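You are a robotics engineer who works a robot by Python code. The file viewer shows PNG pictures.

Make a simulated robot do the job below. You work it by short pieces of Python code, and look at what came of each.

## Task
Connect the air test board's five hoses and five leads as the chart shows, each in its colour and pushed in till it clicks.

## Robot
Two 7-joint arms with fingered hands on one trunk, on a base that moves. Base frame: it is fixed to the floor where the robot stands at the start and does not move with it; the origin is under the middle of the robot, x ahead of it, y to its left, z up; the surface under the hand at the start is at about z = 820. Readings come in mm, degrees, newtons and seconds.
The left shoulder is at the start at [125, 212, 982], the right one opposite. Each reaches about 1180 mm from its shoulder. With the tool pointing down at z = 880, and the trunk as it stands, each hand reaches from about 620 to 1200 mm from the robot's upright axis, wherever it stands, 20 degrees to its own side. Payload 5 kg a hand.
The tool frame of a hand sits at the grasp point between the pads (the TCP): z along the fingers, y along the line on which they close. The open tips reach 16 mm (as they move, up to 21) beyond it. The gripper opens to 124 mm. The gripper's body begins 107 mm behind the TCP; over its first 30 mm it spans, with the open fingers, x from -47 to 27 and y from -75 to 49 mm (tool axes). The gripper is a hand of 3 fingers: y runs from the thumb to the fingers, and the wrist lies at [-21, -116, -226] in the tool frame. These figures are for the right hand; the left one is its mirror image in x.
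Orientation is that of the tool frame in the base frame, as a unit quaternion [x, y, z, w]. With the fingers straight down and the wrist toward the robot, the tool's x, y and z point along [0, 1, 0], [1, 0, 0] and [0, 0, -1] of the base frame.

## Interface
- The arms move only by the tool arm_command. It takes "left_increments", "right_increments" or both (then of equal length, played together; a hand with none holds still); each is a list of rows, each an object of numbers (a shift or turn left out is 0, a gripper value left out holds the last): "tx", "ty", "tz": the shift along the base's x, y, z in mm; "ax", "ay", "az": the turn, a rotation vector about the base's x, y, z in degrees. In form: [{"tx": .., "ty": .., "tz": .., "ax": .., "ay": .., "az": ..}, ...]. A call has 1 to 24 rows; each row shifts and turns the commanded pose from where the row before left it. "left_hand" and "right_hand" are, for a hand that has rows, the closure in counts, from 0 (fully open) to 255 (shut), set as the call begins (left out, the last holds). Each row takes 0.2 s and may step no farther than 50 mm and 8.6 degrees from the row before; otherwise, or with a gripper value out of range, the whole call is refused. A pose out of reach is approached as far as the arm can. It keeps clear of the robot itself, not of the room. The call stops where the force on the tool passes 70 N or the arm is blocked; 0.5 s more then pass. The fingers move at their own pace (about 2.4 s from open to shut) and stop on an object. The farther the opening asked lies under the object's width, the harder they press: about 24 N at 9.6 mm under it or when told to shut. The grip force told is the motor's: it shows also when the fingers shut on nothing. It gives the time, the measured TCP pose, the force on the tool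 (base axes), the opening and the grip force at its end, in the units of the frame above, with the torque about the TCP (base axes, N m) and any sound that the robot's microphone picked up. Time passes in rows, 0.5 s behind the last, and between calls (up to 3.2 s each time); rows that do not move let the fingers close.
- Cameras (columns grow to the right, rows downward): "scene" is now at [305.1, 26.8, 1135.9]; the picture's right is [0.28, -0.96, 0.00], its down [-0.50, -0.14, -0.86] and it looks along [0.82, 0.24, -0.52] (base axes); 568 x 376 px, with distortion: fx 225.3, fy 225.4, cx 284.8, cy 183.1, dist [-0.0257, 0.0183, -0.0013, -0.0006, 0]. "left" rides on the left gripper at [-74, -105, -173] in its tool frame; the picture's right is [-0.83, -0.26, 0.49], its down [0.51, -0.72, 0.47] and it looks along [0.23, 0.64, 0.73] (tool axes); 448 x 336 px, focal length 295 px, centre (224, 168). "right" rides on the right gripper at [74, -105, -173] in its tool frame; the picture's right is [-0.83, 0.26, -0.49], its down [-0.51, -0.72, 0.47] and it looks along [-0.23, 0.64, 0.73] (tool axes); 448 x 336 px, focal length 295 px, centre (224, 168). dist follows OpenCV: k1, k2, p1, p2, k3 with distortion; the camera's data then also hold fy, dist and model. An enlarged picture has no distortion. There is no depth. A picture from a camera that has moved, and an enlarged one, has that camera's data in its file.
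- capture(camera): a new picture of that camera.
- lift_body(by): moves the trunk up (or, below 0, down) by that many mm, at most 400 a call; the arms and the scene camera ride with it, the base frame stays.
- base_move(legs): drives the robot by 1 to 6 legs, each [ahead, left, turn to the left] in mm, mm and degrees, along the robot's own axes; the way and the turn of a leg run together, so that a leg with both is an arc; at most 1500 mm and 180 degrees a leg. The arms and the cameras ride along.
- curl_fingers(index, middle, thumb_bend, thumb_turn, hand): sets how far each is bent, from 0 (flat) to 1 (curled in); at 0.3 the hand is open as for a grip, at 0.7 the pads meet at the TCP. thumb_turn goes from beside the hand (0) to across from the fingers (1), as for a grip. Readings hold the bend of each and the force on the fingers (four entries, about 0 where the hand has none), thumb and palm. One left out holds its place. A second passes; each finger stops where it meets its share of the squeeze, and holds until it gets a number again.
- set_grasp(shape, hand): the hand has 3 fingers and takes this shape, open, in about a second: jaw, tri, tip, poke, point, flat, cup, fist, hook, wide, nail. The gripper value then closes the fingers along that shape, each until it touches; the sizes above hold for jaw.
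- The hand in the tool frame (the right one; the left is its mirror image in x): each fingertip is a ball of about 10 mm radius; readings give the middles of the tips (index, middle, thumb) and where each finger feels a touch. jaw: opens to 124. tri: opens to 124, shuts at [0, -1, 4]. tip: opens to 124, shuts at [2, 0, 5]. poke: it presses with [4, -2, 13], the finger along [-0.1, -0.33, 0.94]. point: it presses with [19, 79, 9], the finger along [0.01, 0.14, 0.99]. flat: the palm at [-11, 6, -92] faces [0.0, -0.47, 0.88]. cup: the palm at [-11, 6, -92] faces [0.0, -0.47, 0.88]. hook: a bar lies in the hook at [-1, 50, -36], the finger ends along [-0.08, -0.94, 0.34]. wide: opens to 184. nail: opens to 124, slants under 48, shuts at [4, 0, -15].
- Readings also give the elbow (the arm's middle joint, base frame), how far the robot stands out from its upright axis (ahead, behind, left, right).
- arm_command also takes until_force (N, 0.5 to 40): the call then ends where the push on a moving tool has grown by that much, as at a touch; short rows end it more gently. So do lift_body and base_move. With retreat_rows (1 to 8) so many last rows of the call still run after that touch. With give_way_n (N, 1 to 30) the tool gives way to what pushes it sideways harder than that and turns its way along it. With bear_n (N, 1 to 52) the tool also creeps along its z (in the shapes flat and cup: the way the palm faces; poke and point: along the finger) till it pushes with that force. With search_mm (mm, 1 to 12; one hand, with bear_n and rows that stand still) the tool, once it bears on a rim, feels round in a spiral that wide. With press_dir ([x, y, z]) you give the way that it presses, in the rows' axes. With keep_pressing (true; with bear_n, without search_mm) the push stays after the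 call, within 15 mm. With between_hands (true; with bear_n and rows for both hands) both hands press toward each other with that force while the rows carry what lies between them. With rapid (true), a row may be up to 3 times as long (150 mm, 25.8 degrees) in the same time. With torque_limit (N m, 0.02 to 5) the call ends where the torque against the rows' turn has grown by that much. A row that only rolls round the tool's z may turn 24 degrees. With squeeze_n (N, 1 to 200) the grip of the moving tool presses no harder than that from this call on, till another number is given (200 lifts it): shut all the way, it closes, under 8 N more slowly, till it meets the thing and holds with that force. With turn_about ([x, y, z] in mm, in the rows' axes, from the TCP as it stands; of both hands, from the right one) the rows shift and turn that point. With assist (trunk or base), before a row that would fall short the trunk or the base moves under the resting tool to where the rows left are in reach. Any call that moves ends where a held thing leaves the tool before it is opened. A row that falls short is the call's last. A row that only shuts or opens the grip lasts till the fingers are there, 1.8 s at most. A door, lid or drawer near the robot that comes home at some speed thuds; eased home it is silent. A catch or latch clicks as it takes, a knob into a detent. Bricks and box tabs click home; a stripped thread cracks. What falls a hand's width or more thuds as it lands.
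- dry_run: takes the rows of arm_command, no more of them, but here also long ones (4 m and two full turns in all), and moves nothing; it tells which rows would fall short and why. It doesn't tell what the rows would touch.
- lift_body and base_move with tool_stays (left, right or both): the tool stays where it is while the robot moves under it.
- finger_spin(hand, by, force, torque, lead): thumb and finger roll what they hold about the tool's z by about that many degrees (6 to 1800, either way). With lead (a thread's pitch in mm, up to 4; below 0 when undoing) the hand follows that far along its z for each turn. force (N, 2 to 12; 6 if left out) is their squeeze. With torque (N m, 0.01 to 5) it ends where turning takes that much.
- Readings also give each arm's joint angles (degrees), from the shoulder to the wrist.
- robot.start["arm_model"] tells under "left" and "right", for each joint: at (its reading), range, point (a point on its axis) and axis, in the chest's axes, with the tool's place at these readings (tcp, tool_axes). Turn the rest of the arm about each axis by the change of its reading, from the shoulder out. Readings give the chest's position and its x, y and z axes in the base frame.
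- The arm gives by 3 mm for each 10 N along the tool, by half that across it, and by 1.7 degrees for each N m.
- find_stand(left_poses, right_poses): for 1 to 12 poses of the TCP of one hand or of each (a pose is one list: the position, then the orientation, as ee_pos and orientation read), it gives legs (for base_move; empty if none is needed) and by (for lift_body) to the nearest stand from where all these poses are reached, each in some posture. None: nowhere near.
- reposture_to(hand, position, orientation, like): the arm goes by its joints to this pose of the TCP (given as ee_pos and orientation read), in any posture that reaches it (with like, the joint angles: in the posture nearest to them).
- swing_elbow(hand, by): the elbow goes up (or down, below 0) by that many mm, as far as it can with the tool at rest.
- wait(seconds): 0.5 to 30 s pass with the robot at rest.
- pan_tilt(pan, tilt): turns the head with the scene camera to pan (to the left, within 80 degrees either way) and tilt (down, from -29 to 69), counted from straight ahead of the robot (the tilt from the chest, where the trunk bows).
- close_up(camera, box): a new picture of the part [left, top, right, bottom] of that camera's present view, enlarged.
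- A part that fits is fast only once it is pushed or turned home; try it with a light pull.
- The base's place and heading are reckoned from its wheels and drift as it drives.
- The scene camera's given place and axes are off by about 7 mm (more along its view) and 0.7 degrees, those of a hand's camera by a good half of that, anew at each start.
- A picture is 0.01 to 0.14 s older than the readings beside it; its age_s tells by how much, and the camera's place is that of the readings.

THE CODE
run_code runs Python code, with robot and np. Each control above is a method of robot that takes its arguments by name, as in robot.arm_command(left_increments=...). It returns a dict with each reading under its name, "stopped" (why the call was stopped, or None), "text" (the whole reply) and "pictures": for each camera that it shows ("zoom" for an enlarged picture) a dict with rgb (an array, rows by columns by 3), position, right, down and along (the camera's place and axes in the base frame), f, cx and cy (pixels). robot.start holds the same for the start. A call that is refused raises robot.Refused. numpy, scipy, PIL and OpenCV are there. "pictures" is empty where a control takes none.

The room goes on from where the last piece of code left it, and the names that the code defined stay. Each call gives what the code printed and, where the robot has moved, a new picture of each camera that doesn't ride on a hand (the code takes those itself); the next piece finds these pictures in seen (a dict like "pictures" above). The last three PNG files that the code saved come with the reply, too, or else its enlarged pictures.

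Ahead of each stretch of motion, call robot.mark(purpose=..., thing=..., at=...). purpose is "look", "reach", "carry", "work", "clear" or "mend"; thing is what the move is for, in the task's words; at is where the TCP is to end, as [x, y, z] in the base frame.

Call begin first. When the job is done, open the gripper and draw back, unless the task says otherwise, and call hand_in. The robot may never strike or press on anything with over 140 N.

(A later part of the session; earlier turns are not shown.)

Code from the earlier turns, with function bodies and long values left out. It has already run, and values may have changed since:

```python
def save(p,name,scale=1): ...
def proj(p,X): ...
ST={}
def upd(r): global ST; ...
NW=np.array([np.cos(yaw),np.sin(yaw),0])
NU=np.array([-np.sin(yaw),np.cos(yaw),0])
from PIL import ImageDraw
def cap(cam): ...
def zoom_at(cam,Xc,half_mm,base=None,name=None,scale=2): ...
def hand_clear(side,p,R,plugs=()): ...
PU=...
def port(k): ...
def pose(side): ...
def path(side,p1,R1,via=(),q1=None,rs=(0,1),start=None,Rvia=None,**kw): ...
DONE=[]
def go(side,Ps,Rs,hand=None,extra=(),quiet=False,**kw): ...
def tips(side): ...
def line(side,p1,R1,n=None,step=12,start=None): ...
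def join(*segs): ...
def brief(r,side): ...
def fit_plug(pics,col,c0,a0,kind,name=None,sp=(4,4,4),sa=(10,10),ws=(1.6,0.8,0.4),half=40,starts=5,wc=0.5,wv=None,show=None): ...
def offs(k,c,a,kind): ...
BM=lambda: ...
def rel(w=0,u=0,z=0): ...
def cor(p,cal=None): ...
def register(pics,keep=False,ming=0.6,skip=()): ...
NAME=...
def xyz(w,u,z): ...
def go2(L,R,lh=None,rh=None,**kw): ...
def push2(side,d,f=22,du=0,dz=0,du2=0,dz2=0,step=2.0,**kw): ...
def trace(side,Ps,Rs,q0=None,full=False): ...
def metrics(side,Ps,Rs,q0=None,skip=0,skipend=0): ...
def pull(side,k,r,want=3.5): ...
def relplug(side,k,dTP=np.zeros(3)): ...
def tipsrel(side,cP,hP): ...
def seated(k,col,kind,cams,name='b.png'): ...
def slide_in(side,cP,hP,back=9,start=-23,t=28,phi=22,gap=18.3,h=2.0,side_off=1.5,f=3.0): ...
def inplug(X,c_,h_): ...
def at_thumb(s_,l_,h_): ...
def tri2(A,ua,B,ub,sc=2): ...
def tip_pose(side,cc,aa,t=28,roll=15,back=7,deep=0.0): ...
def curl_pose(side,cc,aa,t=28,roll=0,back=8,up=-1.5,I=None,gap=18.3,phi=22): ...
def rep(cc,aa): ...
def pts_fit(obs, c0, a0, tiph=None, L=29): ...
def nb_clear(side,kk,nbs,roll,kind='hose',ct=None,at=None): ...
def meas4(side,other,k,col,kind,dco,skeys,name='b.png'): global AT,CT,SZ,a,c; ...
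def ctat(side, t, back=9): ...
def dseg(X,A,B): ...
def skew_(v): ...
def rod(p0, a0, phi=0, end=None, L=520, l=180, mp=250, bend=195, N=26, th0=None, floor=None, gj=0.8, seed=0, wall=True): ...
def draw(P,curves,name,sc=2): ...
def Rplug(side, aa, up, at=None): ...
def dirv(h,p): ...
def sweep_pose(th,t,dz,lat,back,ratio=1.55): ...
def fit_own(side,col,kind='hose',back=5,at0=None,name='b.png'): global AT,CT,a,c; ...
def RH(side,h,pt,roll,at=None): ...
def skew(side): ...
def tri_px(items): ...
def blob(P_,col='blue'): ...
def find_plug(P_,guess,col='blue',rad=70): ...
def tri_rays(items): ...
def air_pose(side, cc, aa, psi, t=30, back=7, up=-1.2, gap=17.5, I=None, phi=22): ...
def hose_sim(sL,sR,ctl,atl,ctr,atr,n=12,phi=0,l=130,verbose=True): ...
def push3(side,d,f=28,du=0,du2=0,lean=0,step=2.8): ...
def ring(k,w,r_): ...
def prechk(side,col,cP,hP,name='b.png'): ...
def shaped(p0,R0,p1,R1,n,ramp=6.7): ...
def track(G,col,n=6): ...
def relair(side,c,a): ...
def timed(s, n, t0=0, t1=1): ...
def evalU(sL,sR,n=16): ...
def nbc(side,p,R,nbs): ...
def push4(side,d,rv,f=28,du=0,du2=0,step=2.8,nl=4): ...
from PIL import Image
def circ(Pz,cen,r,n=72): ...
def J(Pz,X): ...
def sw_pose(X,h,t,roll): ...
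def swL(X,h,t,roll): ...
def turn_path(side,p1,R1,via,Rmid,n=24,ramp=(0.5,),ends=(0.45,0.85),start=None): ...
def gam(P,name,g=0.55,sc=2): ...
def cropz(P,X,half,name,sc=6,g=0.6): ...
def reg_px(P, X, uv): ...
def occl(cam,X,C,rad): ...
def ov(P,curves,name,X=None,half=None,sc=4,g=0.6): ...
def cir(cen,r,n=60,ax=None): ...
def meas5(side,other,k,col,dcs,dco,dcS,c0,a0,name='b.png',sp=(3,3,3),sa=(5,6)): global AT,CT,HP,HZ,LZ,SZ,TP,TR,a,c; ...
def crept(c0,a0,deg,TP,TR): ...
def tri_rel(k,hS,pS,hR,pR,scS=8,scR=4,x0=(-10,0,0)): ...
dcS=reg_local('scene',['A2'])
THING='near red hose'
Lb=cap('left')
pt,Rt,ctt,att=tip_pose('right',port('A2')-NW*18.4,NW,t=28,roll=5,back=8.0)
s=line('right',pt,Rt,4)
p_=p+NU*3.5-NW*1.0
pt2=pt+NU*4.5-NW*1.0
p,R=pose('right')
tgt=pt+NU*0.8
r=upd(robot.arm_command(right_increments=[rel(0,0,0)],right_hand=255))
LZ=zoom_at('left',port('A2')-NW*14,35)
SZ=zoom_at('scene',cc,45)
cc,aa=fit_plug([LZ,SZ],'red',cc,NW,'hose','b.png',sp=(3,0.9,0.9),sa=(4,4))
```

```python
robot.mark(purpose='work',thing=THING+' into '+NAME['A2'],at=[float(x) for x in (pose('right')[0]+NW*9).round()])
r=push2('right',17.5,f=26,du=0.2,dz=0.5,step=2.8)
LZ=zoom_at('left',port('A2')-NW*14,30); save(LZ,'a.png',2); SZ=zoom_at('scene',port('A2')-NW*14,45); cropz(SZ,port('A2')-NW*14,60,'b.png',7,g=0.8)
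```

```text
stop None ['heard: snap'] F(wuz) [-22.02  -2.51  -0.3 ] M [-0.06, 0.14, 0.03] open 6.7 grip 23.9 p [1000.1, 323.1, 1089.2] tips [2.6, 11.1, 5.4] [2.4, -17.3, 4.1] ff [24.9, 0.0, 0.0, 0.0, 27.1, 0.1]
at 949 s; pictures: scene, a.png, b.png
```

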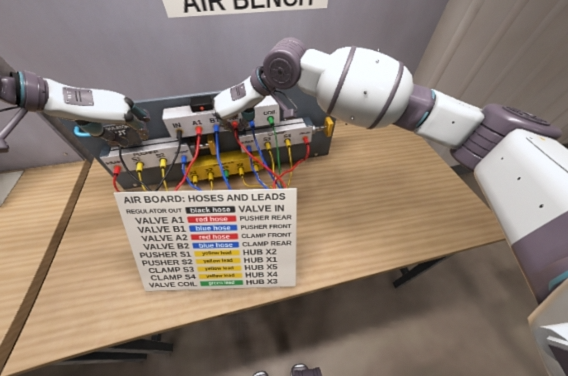

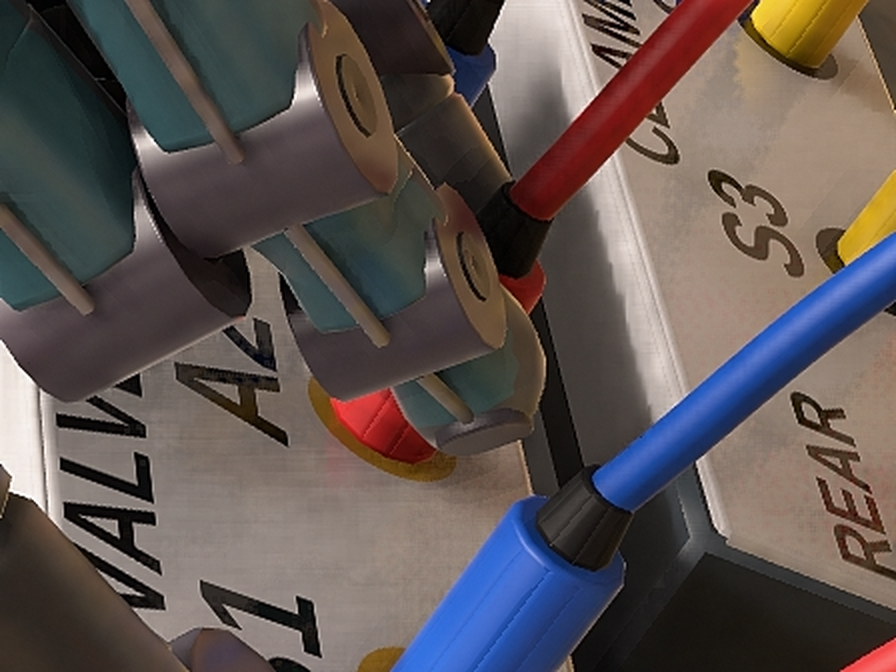

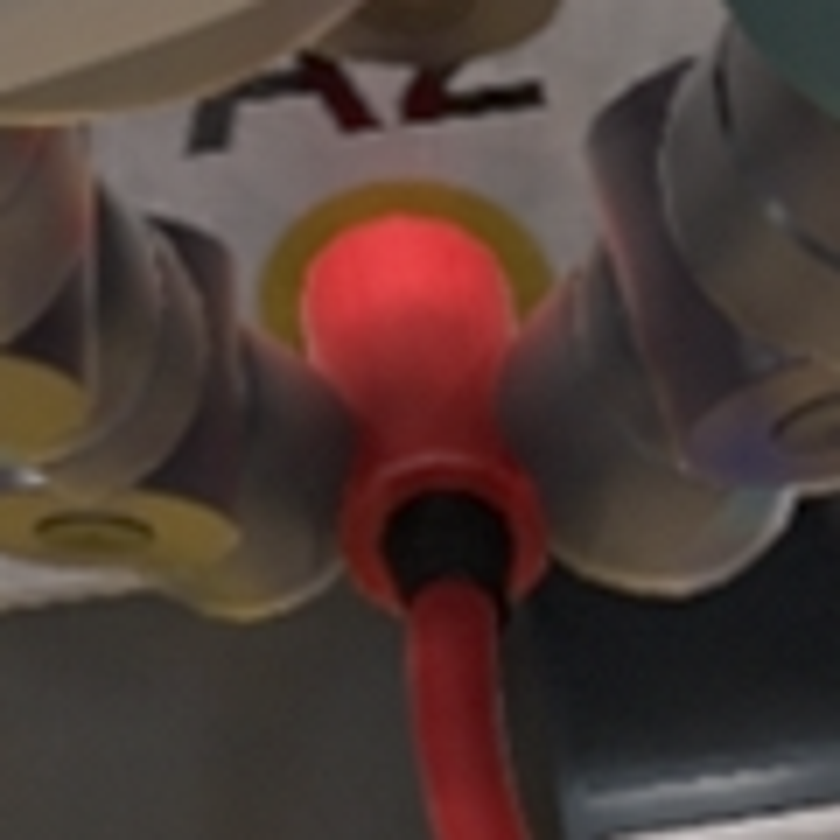

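```python
r=pull('right','A2',r,want=4.5)
LZ=zoom_at('left',port('A2')-NW*14,30); save(LZ,'a.png',2)
if np.array(r['right_force'])@NW>0.8:
    DONE.append('A2')
    p,R=pose('right'); p2=p+NW*1.5-R[:,2]*42-NW*8-R[:,1]*2
    print(nbc('right',p,R,['B1','B2']),hand_clear('right',p2,R,DONE))
    robot.mark(purpose='clear',thing='near red hose at VALVE A2',at=[float(x) for x in p2.round()])
    p1_=p+NW*1.2
    r=go('right',*join((np.array([p,p1_,p1_]),np.array([R]*3)),line('right',p2,R,4,start=(p1_,R))),hand=190)
    save(cap('left'),'b.png',2); save(cap('right'),'c.png',2)
print(sorted(DONE),len(DONE))
```

```text
stop None [] F(wuz) [3.78 0.66 0.5 ] M [0.02, -0.01, -0.02] open 5.8 grip 24.0 p [996.3, 321.0, 1088.1] tips [3.2, 11.5, 5.6] [0.8, -16.4, 3.0] ff [23.0, 0.0, 0.0, 0.0, 22.2, 0.1]
{'B1': (19, 12), 'B2': (13, 11)} {'table': (316, 11), 'board': (47, 13), 'chart': (154, 14), 'plugs': (51, 11), 'cable': (69, 11)}
t 952.7 stop:  []
 p [968.3, 312.5, 1125.1] F [0.3, -0.4, -0.4] M [0.01, -0.01, -0.04] open 31.8 grip 0.1
 q [85.3, 40.2, -70.0, 111.3, 77.9, -52.8, -35.9] el [694.3, -214.3, 1237.3] tips [[1.2, 25.6, 5.1], [-11.8, -6.1, -60.7], [0.6, -26.6, 3.0]] ff [0.0, 0.0, 0.0, 0.0, 0.0, 0.0] touch None
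['A1', 'A2', 'B1', 'B2', 'CF', 'COIL', 'CR', 'IN', 'OUT', 'PF', 'PR', 'S1', 'S2', 'S3', 'S4', 'X1', 'X2', 'X3', 'X4', 'X5'] 20
at 953 s; pictures: scene, a.png, b.png, c.png
```

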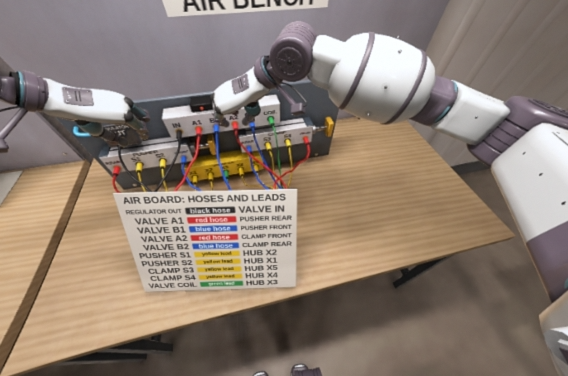

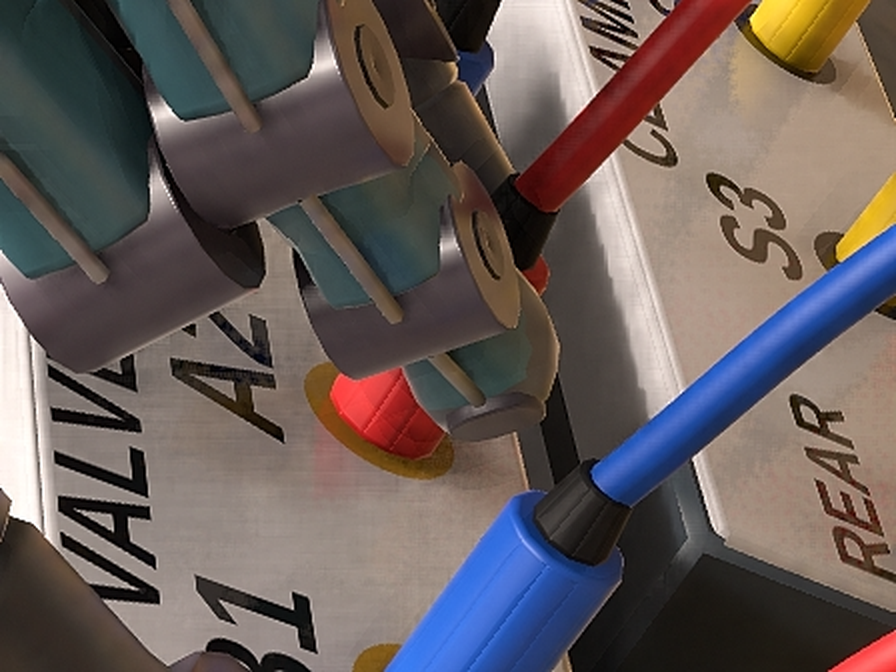

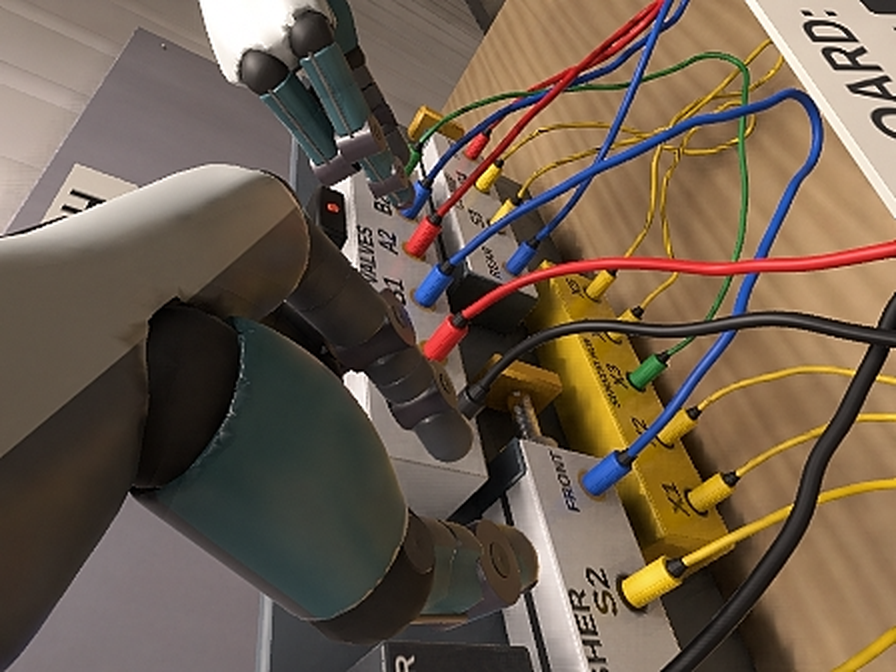

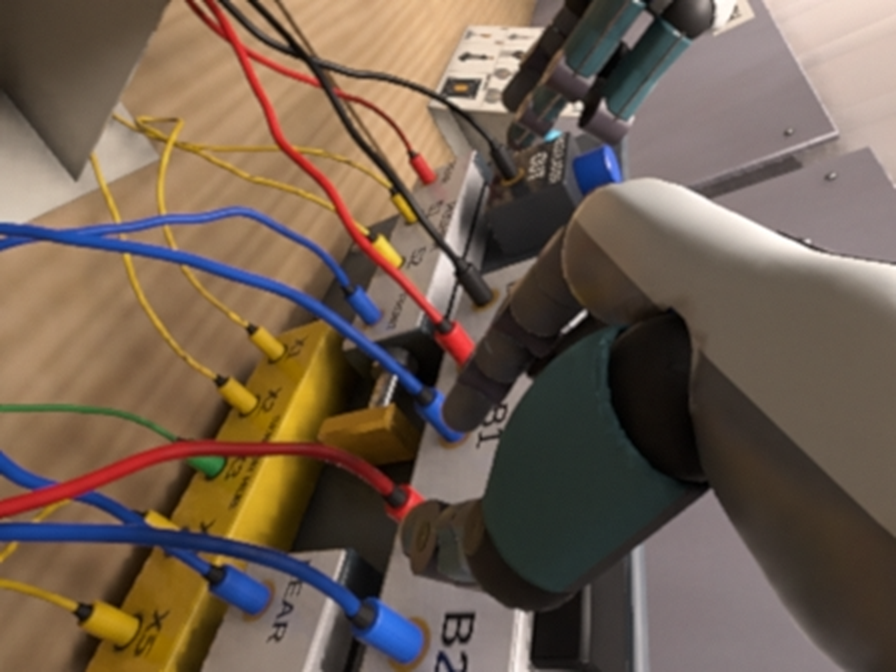

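```python
def montage(cam,keys,name,half=24,cols=4,ts=330):
    base=cap(cam); tiles=[]
    for k_ in keys:
        X=port(k_)-NW*12; q=cor(base)
        uv=proj(q,X)[0]
        if not(0<uv[0]<base['rgb'].shape[1] and 0<uv[1]<base['rgb'].shape[0]): continue
        Z_=zoom_at(cam,X,half,base); qz=cor(Z_); uv=proj(qz,X)[0]; dep=(X-qz['position'])@qz['along']; h=half*Z_['f']/dep
        im=Image.fromarray((255*(Z_['rgb']/255.)**0.7).astype(np.uint8)).crop((int(uv[0]-h),int(uv[1]-h),int(uv[0]+h),int(uv[1]+h))).resize((ts,ts),Image.BICUBIC)
        ImageDraw.Draw(im).text((4,4),k_,fill=(0,255,255)); tiles.append(im)
    rows_=int(np.ceil(len(tiles)/cols)); M=Image.new('RGB',(cols*ts,rows_*ts))
    for i,t_ in enumerate(tiles): M.paste(t_,((i%cols)*ts,(i//cols)*ts))
    M.save(name)
montage('left',['A1','B1','A2','B2','CF','S4','S3','CR','X5','X4','X3','X2','X1','PF','S2','COIL'],'a.png')
montage('right',['OUT','IN','PR','S1','S2','PF','X1','X2','X3','X5','CR','B2'],'b.png')
```

```text
at 953 s; pictures: a.png, b.png
```

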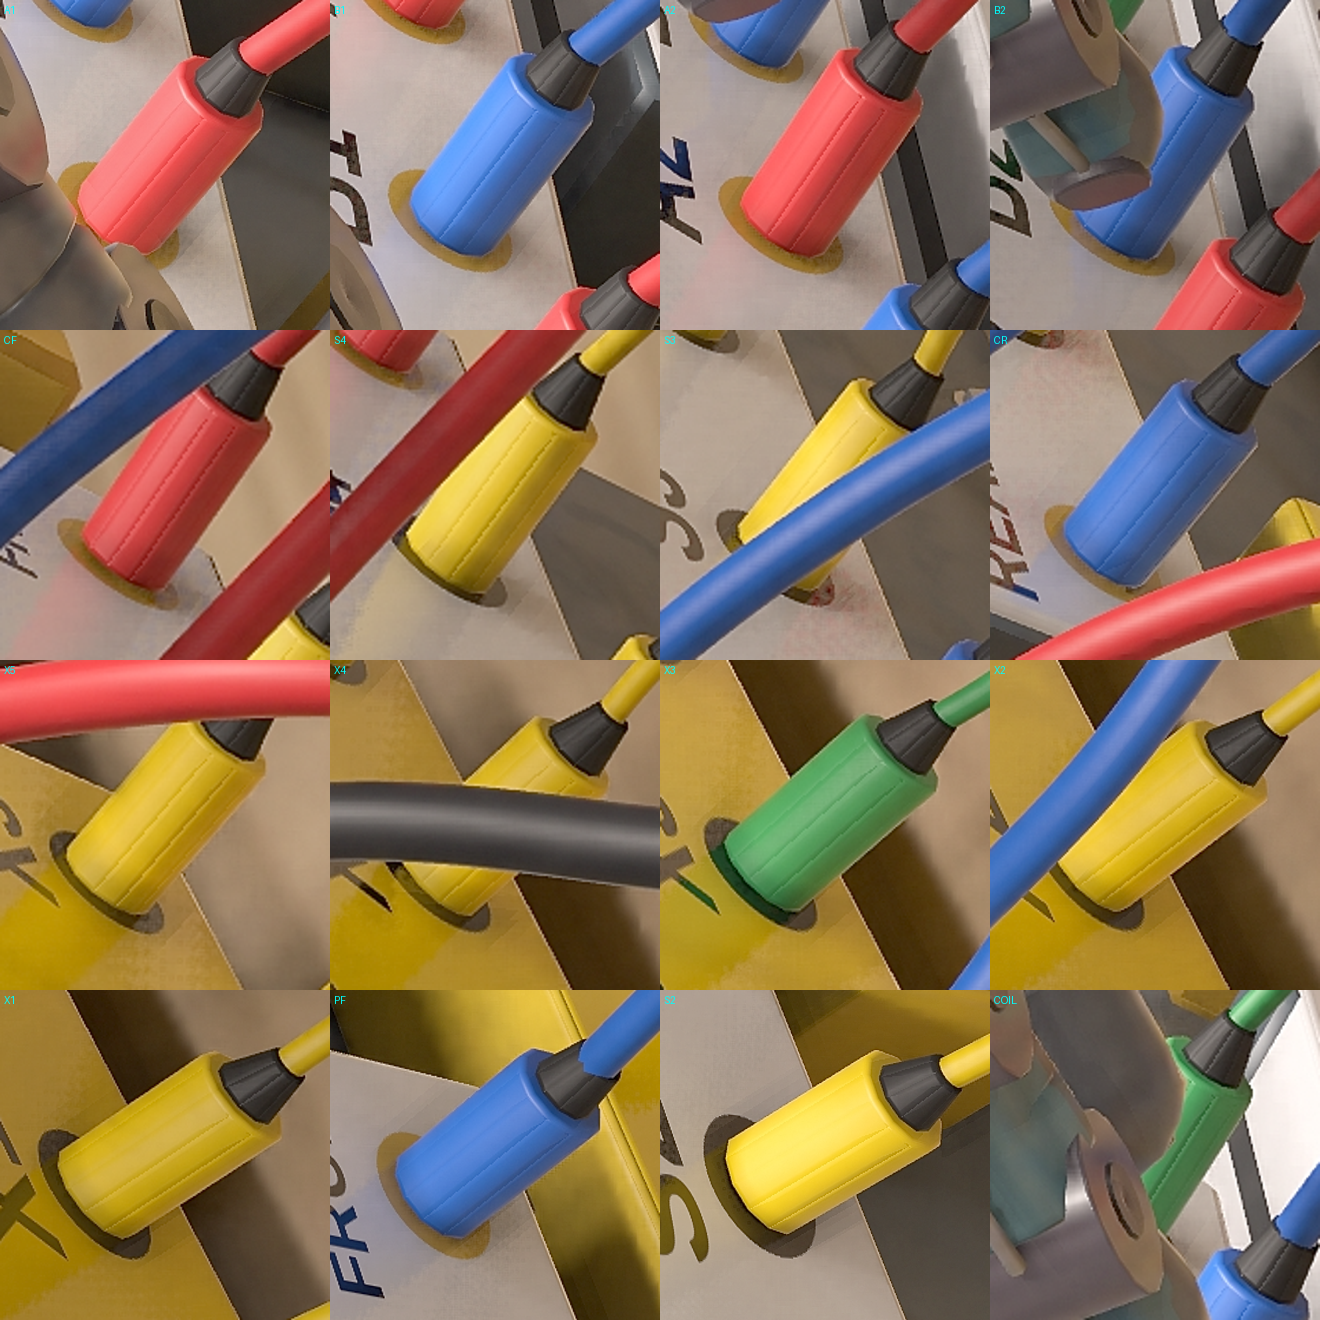

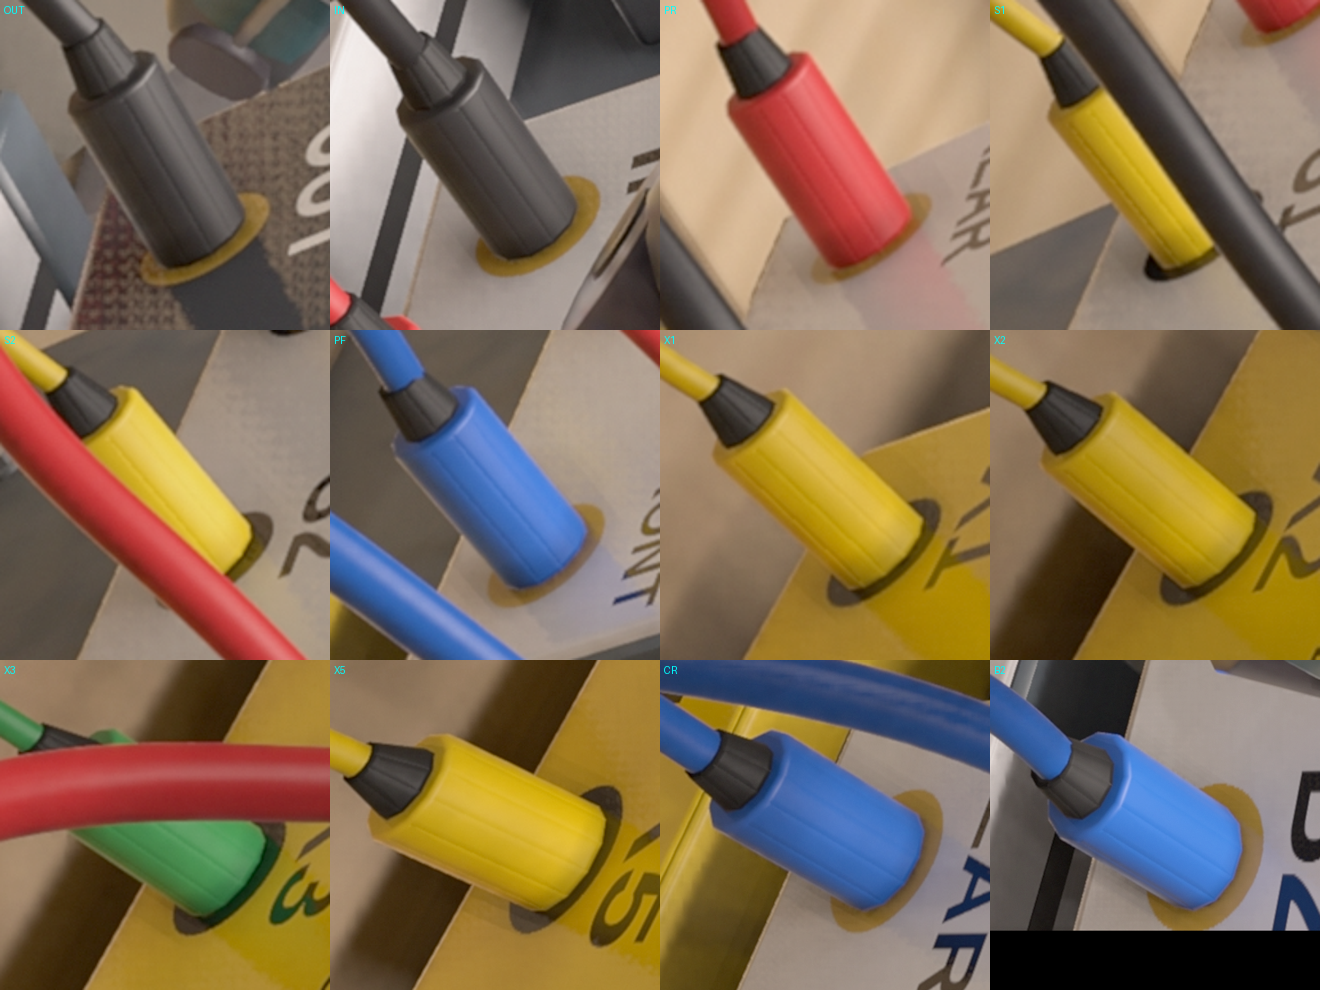

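```python
pl,Rl=pose('left'); pr,Rr=pose('right')
tL=xyz(-165,660,1275); tR=xyz(-165,40,1275)
sL=path('left',tL,Rl,via=[pl+np.array([-35,25,60.])],vmax=30); sR=path('right',tR,Rr,via=[pr+np.array([-35,-25,65.])],vmax=30)
trace('left',*sL); trace('right',*sR); mL=metrics('left',*sL); mR=metrics('right',*sR); print(mL['cl'],mL['m'],mL['err'],mR['cl'],mR['m'],mR['err'])
if min(mL['cl'],mR['cl'])>25 and max(mL['err'],mR['err'])<5:
    robot.mark(purpose='clear',thing='air test board, both hands',at=[float(x) for x in tR.round()])
    r=go2(sL,sR,lh=0,rh=0)
    z=zoom_at('scene',xyz(-20,300,990),400,name='a.png')
    montage('scene',list(PU),'b.png',half=26,cols=5,ts=260)
```

```text
n 11 {'margin': (25, 4, 'r3'), 'self': (8, 0, 'r11')} dq 2 q [106.  97. -76. 115. 128. -64. -77.]
n 11 {'board': (50, 13, 'r0'), 'plugs': (52, 11, 'r0'), 'margin': (20, 4, 'r9'), 'self': (24, 0, 'r11')} dq 3 q [ 90.  66. -57. 124. 104. -62. -47.]
18.189603797600284 25.32204409826248 0.6213853013966405 34.21980464835872 20.266414602621467 1.1086899162670476
at 953 s; pictures: none, as the robot has not moved
```

```python
for w,u,z_ in [(-150,560,1230),(-160,520,1240),(-170,560,1220),(-150,600,1220),(-180,500,1230)]:
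    s_=path('left',xyz(w,u,z_),Rl,via=[pl+np.array([-35,10,45.])],vmax=25); m=metrics('left',*s_); print('L',w,u,z_,round(m['cl']),round(m['m']),m['q'].round(),hand_clear('left',xyz(w,u,z_),Rl,DONE)['chart'])
for w,u,z_ in [(-150,100,1240),(-160,140,1240),(-170,100,1220)]:
    s_=path('right',xyz(w,u,z_),Rr,via=[pr+np.array([-35,-20,55.])],vmax=25); m=metrics('right',*s_); print('R',w,u,z_,round(m['cl']),round(m['m']),m['q'].round(),hand_clear('right',xyz(w,u,z_),Rr,DONE)['chart'])
```

```text
L -150 560 1230 38 21 [103.  91. -79. 123. 119. -53. -66.] (164, 12)
L -160 520 1240 42 18 [104.  88. -79. 126. 115. -51. -59.] (168, 11)
L -170 560 1220 40 19 [103.  93. -80. 125. 119. -51. -67.] (152, 12)
L -150 600 1220 35 23 [102.  93. -80. 120. 123. -54. -73.] (158, 12)
L -180 500 1230 45 14 [104.  89. -79. 130. 112. -49. -55.] (154, 11)
R -150 100 1240 43 19 [ 90.  59. -61. 125.  95. -59. -40.] (201, 12)
R -160 140 1240 46 17 [ 91.  55. -62. 127.  91. -59. -33.] (192, 12)
R -170 100 1220 45 16 [ 88.  61. -61. 128.  94. -57. -39.] (174, 12)
at 953 s; pictures: none, as the robot has not moved
```

```python
tL=xyz(-155,575,1228); tR=xyz(-152,90,1240)
sL=path('left',tL,Rl,via=[pl+np.array([-35,12,45.])],vmax=25); sR=path('right',tR,Rr,via=[pr+np.array([-35,-20,55.])],vmax=25)
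robot.mark(purpose='clear',thing='air test board, both hands',at=[float(x) for x in tR.round()])
r=go2(sL,sR,lh=0,rh=0)
z=zoom_at('scene',xyz(-20,300,990),420,name='a.png')
montage('scene',list(PU),'b.png',half=28,cols=5,ts=260)
z=zoom_at('scene',xyz(-270,330,950),260,name='c.png')
```

```text
t 955.7 stop:  []
 p [831.8, 648.5, 1228.0] F [-0.7, -0.7, -0.2] M [0.04, -0.01, -0.03] open 118.6 grip 0.0
 q [100.3, 92.3, -77.1, 122.4, 120.6, -52.9, -68.8] el [340.2, 971.7, 1359.6] tips [[-0.1, 71.2, 2.8], [11.4, -3.8, -56.6], [0.1, -72.3, 1.9]] ff [0.0, 0.0, 0.1, 0.1, 0.0, 0.0] touch None
t 955.7 stop:  []
 p [880.1, 168.1, 1239.5] F [-0.5, -0.1, 0.1] M [0.0, 0.01, 0.04] open 117.0 grip 0.0
 q [89.0, 60.3, -60.4, 124.6, 96.2, -58.6, -41.0] el [585.1, -329.3, 1301.8] tips [[-0.2, 69.9, 2.9], [-12.9, -3.4, -56.7], [0.0, -73.0, 1.6]] ff [0.0, 0.0, 0.1, 0.0, 0.0, 0.1] touch None
at 958 s; pictures: scene, a.png, b.png, c.png
```

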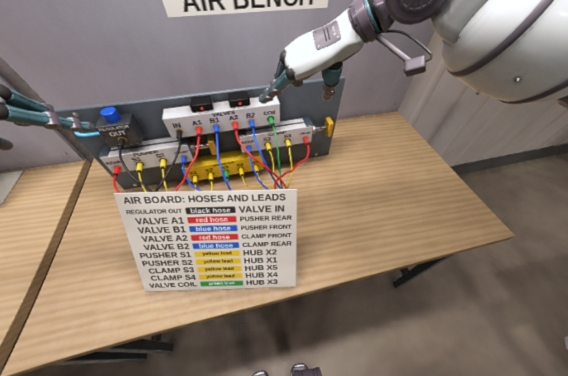

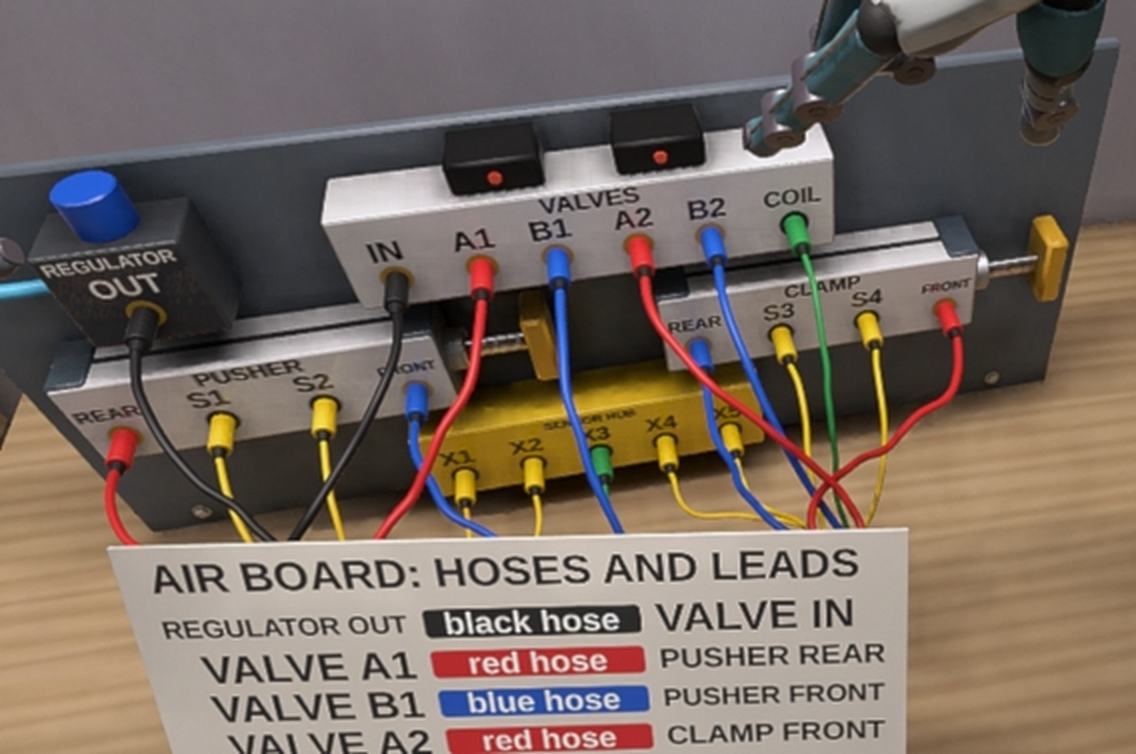

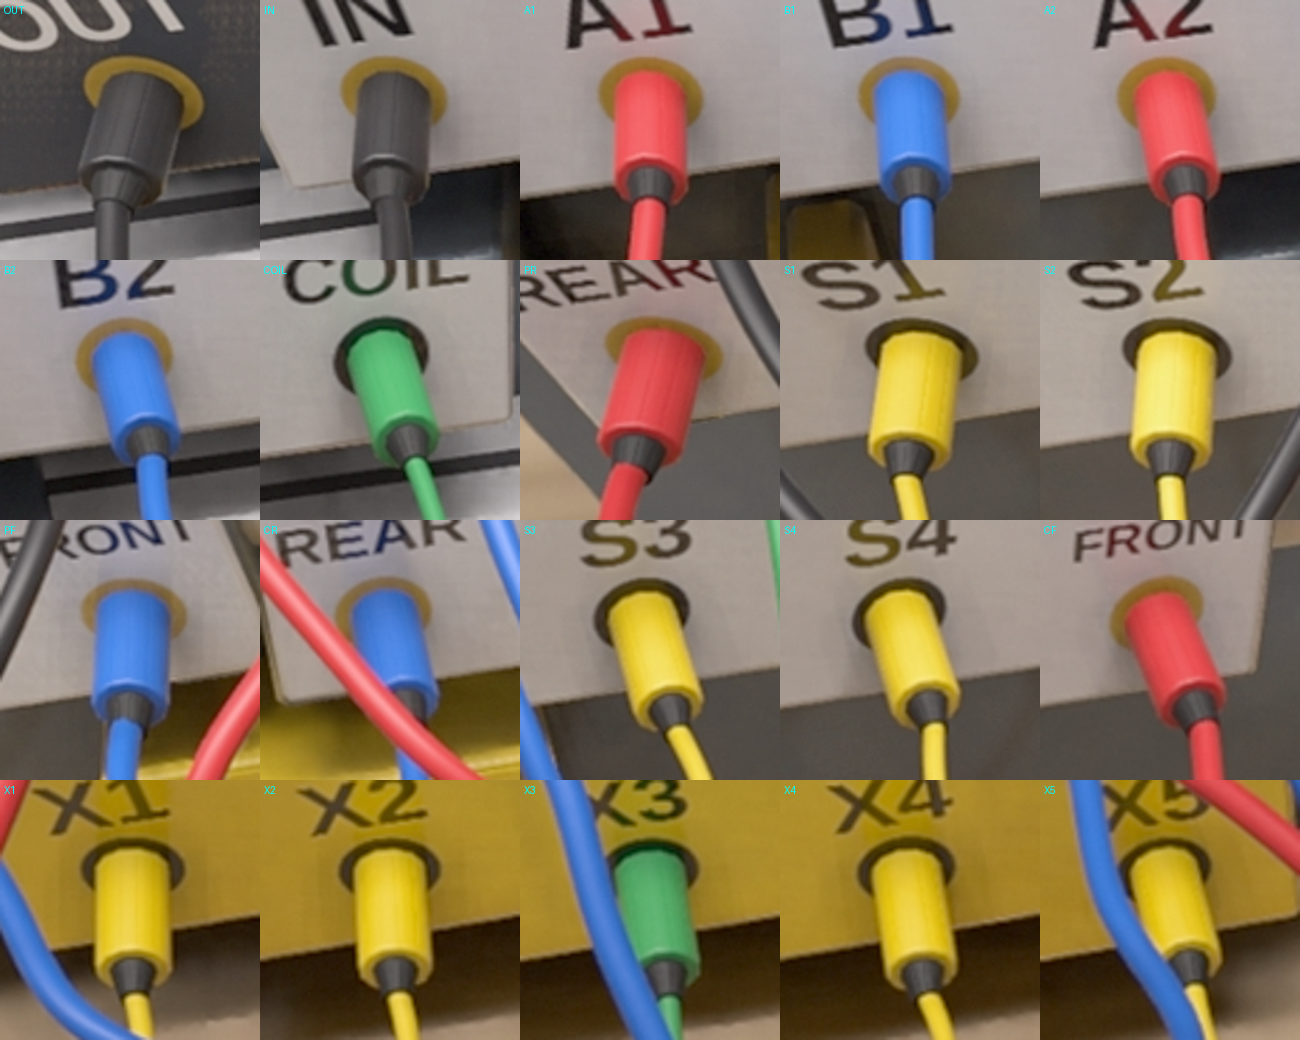

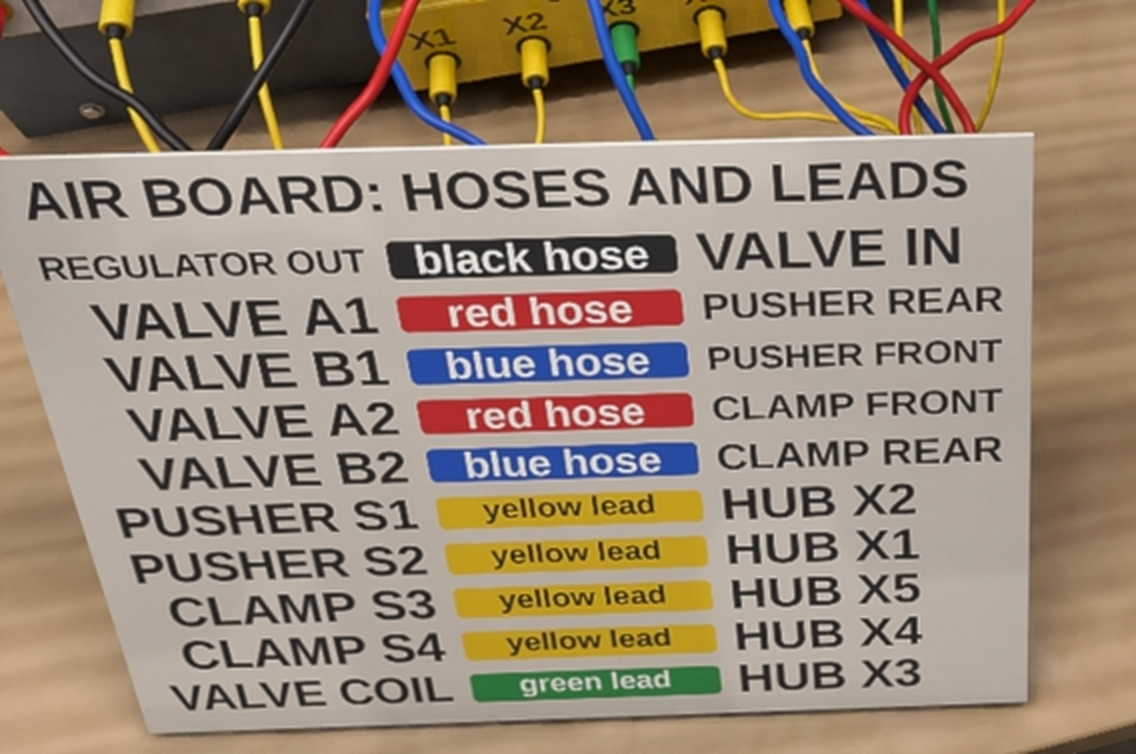

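Request:
hand_in()

```text
Handed in.
```

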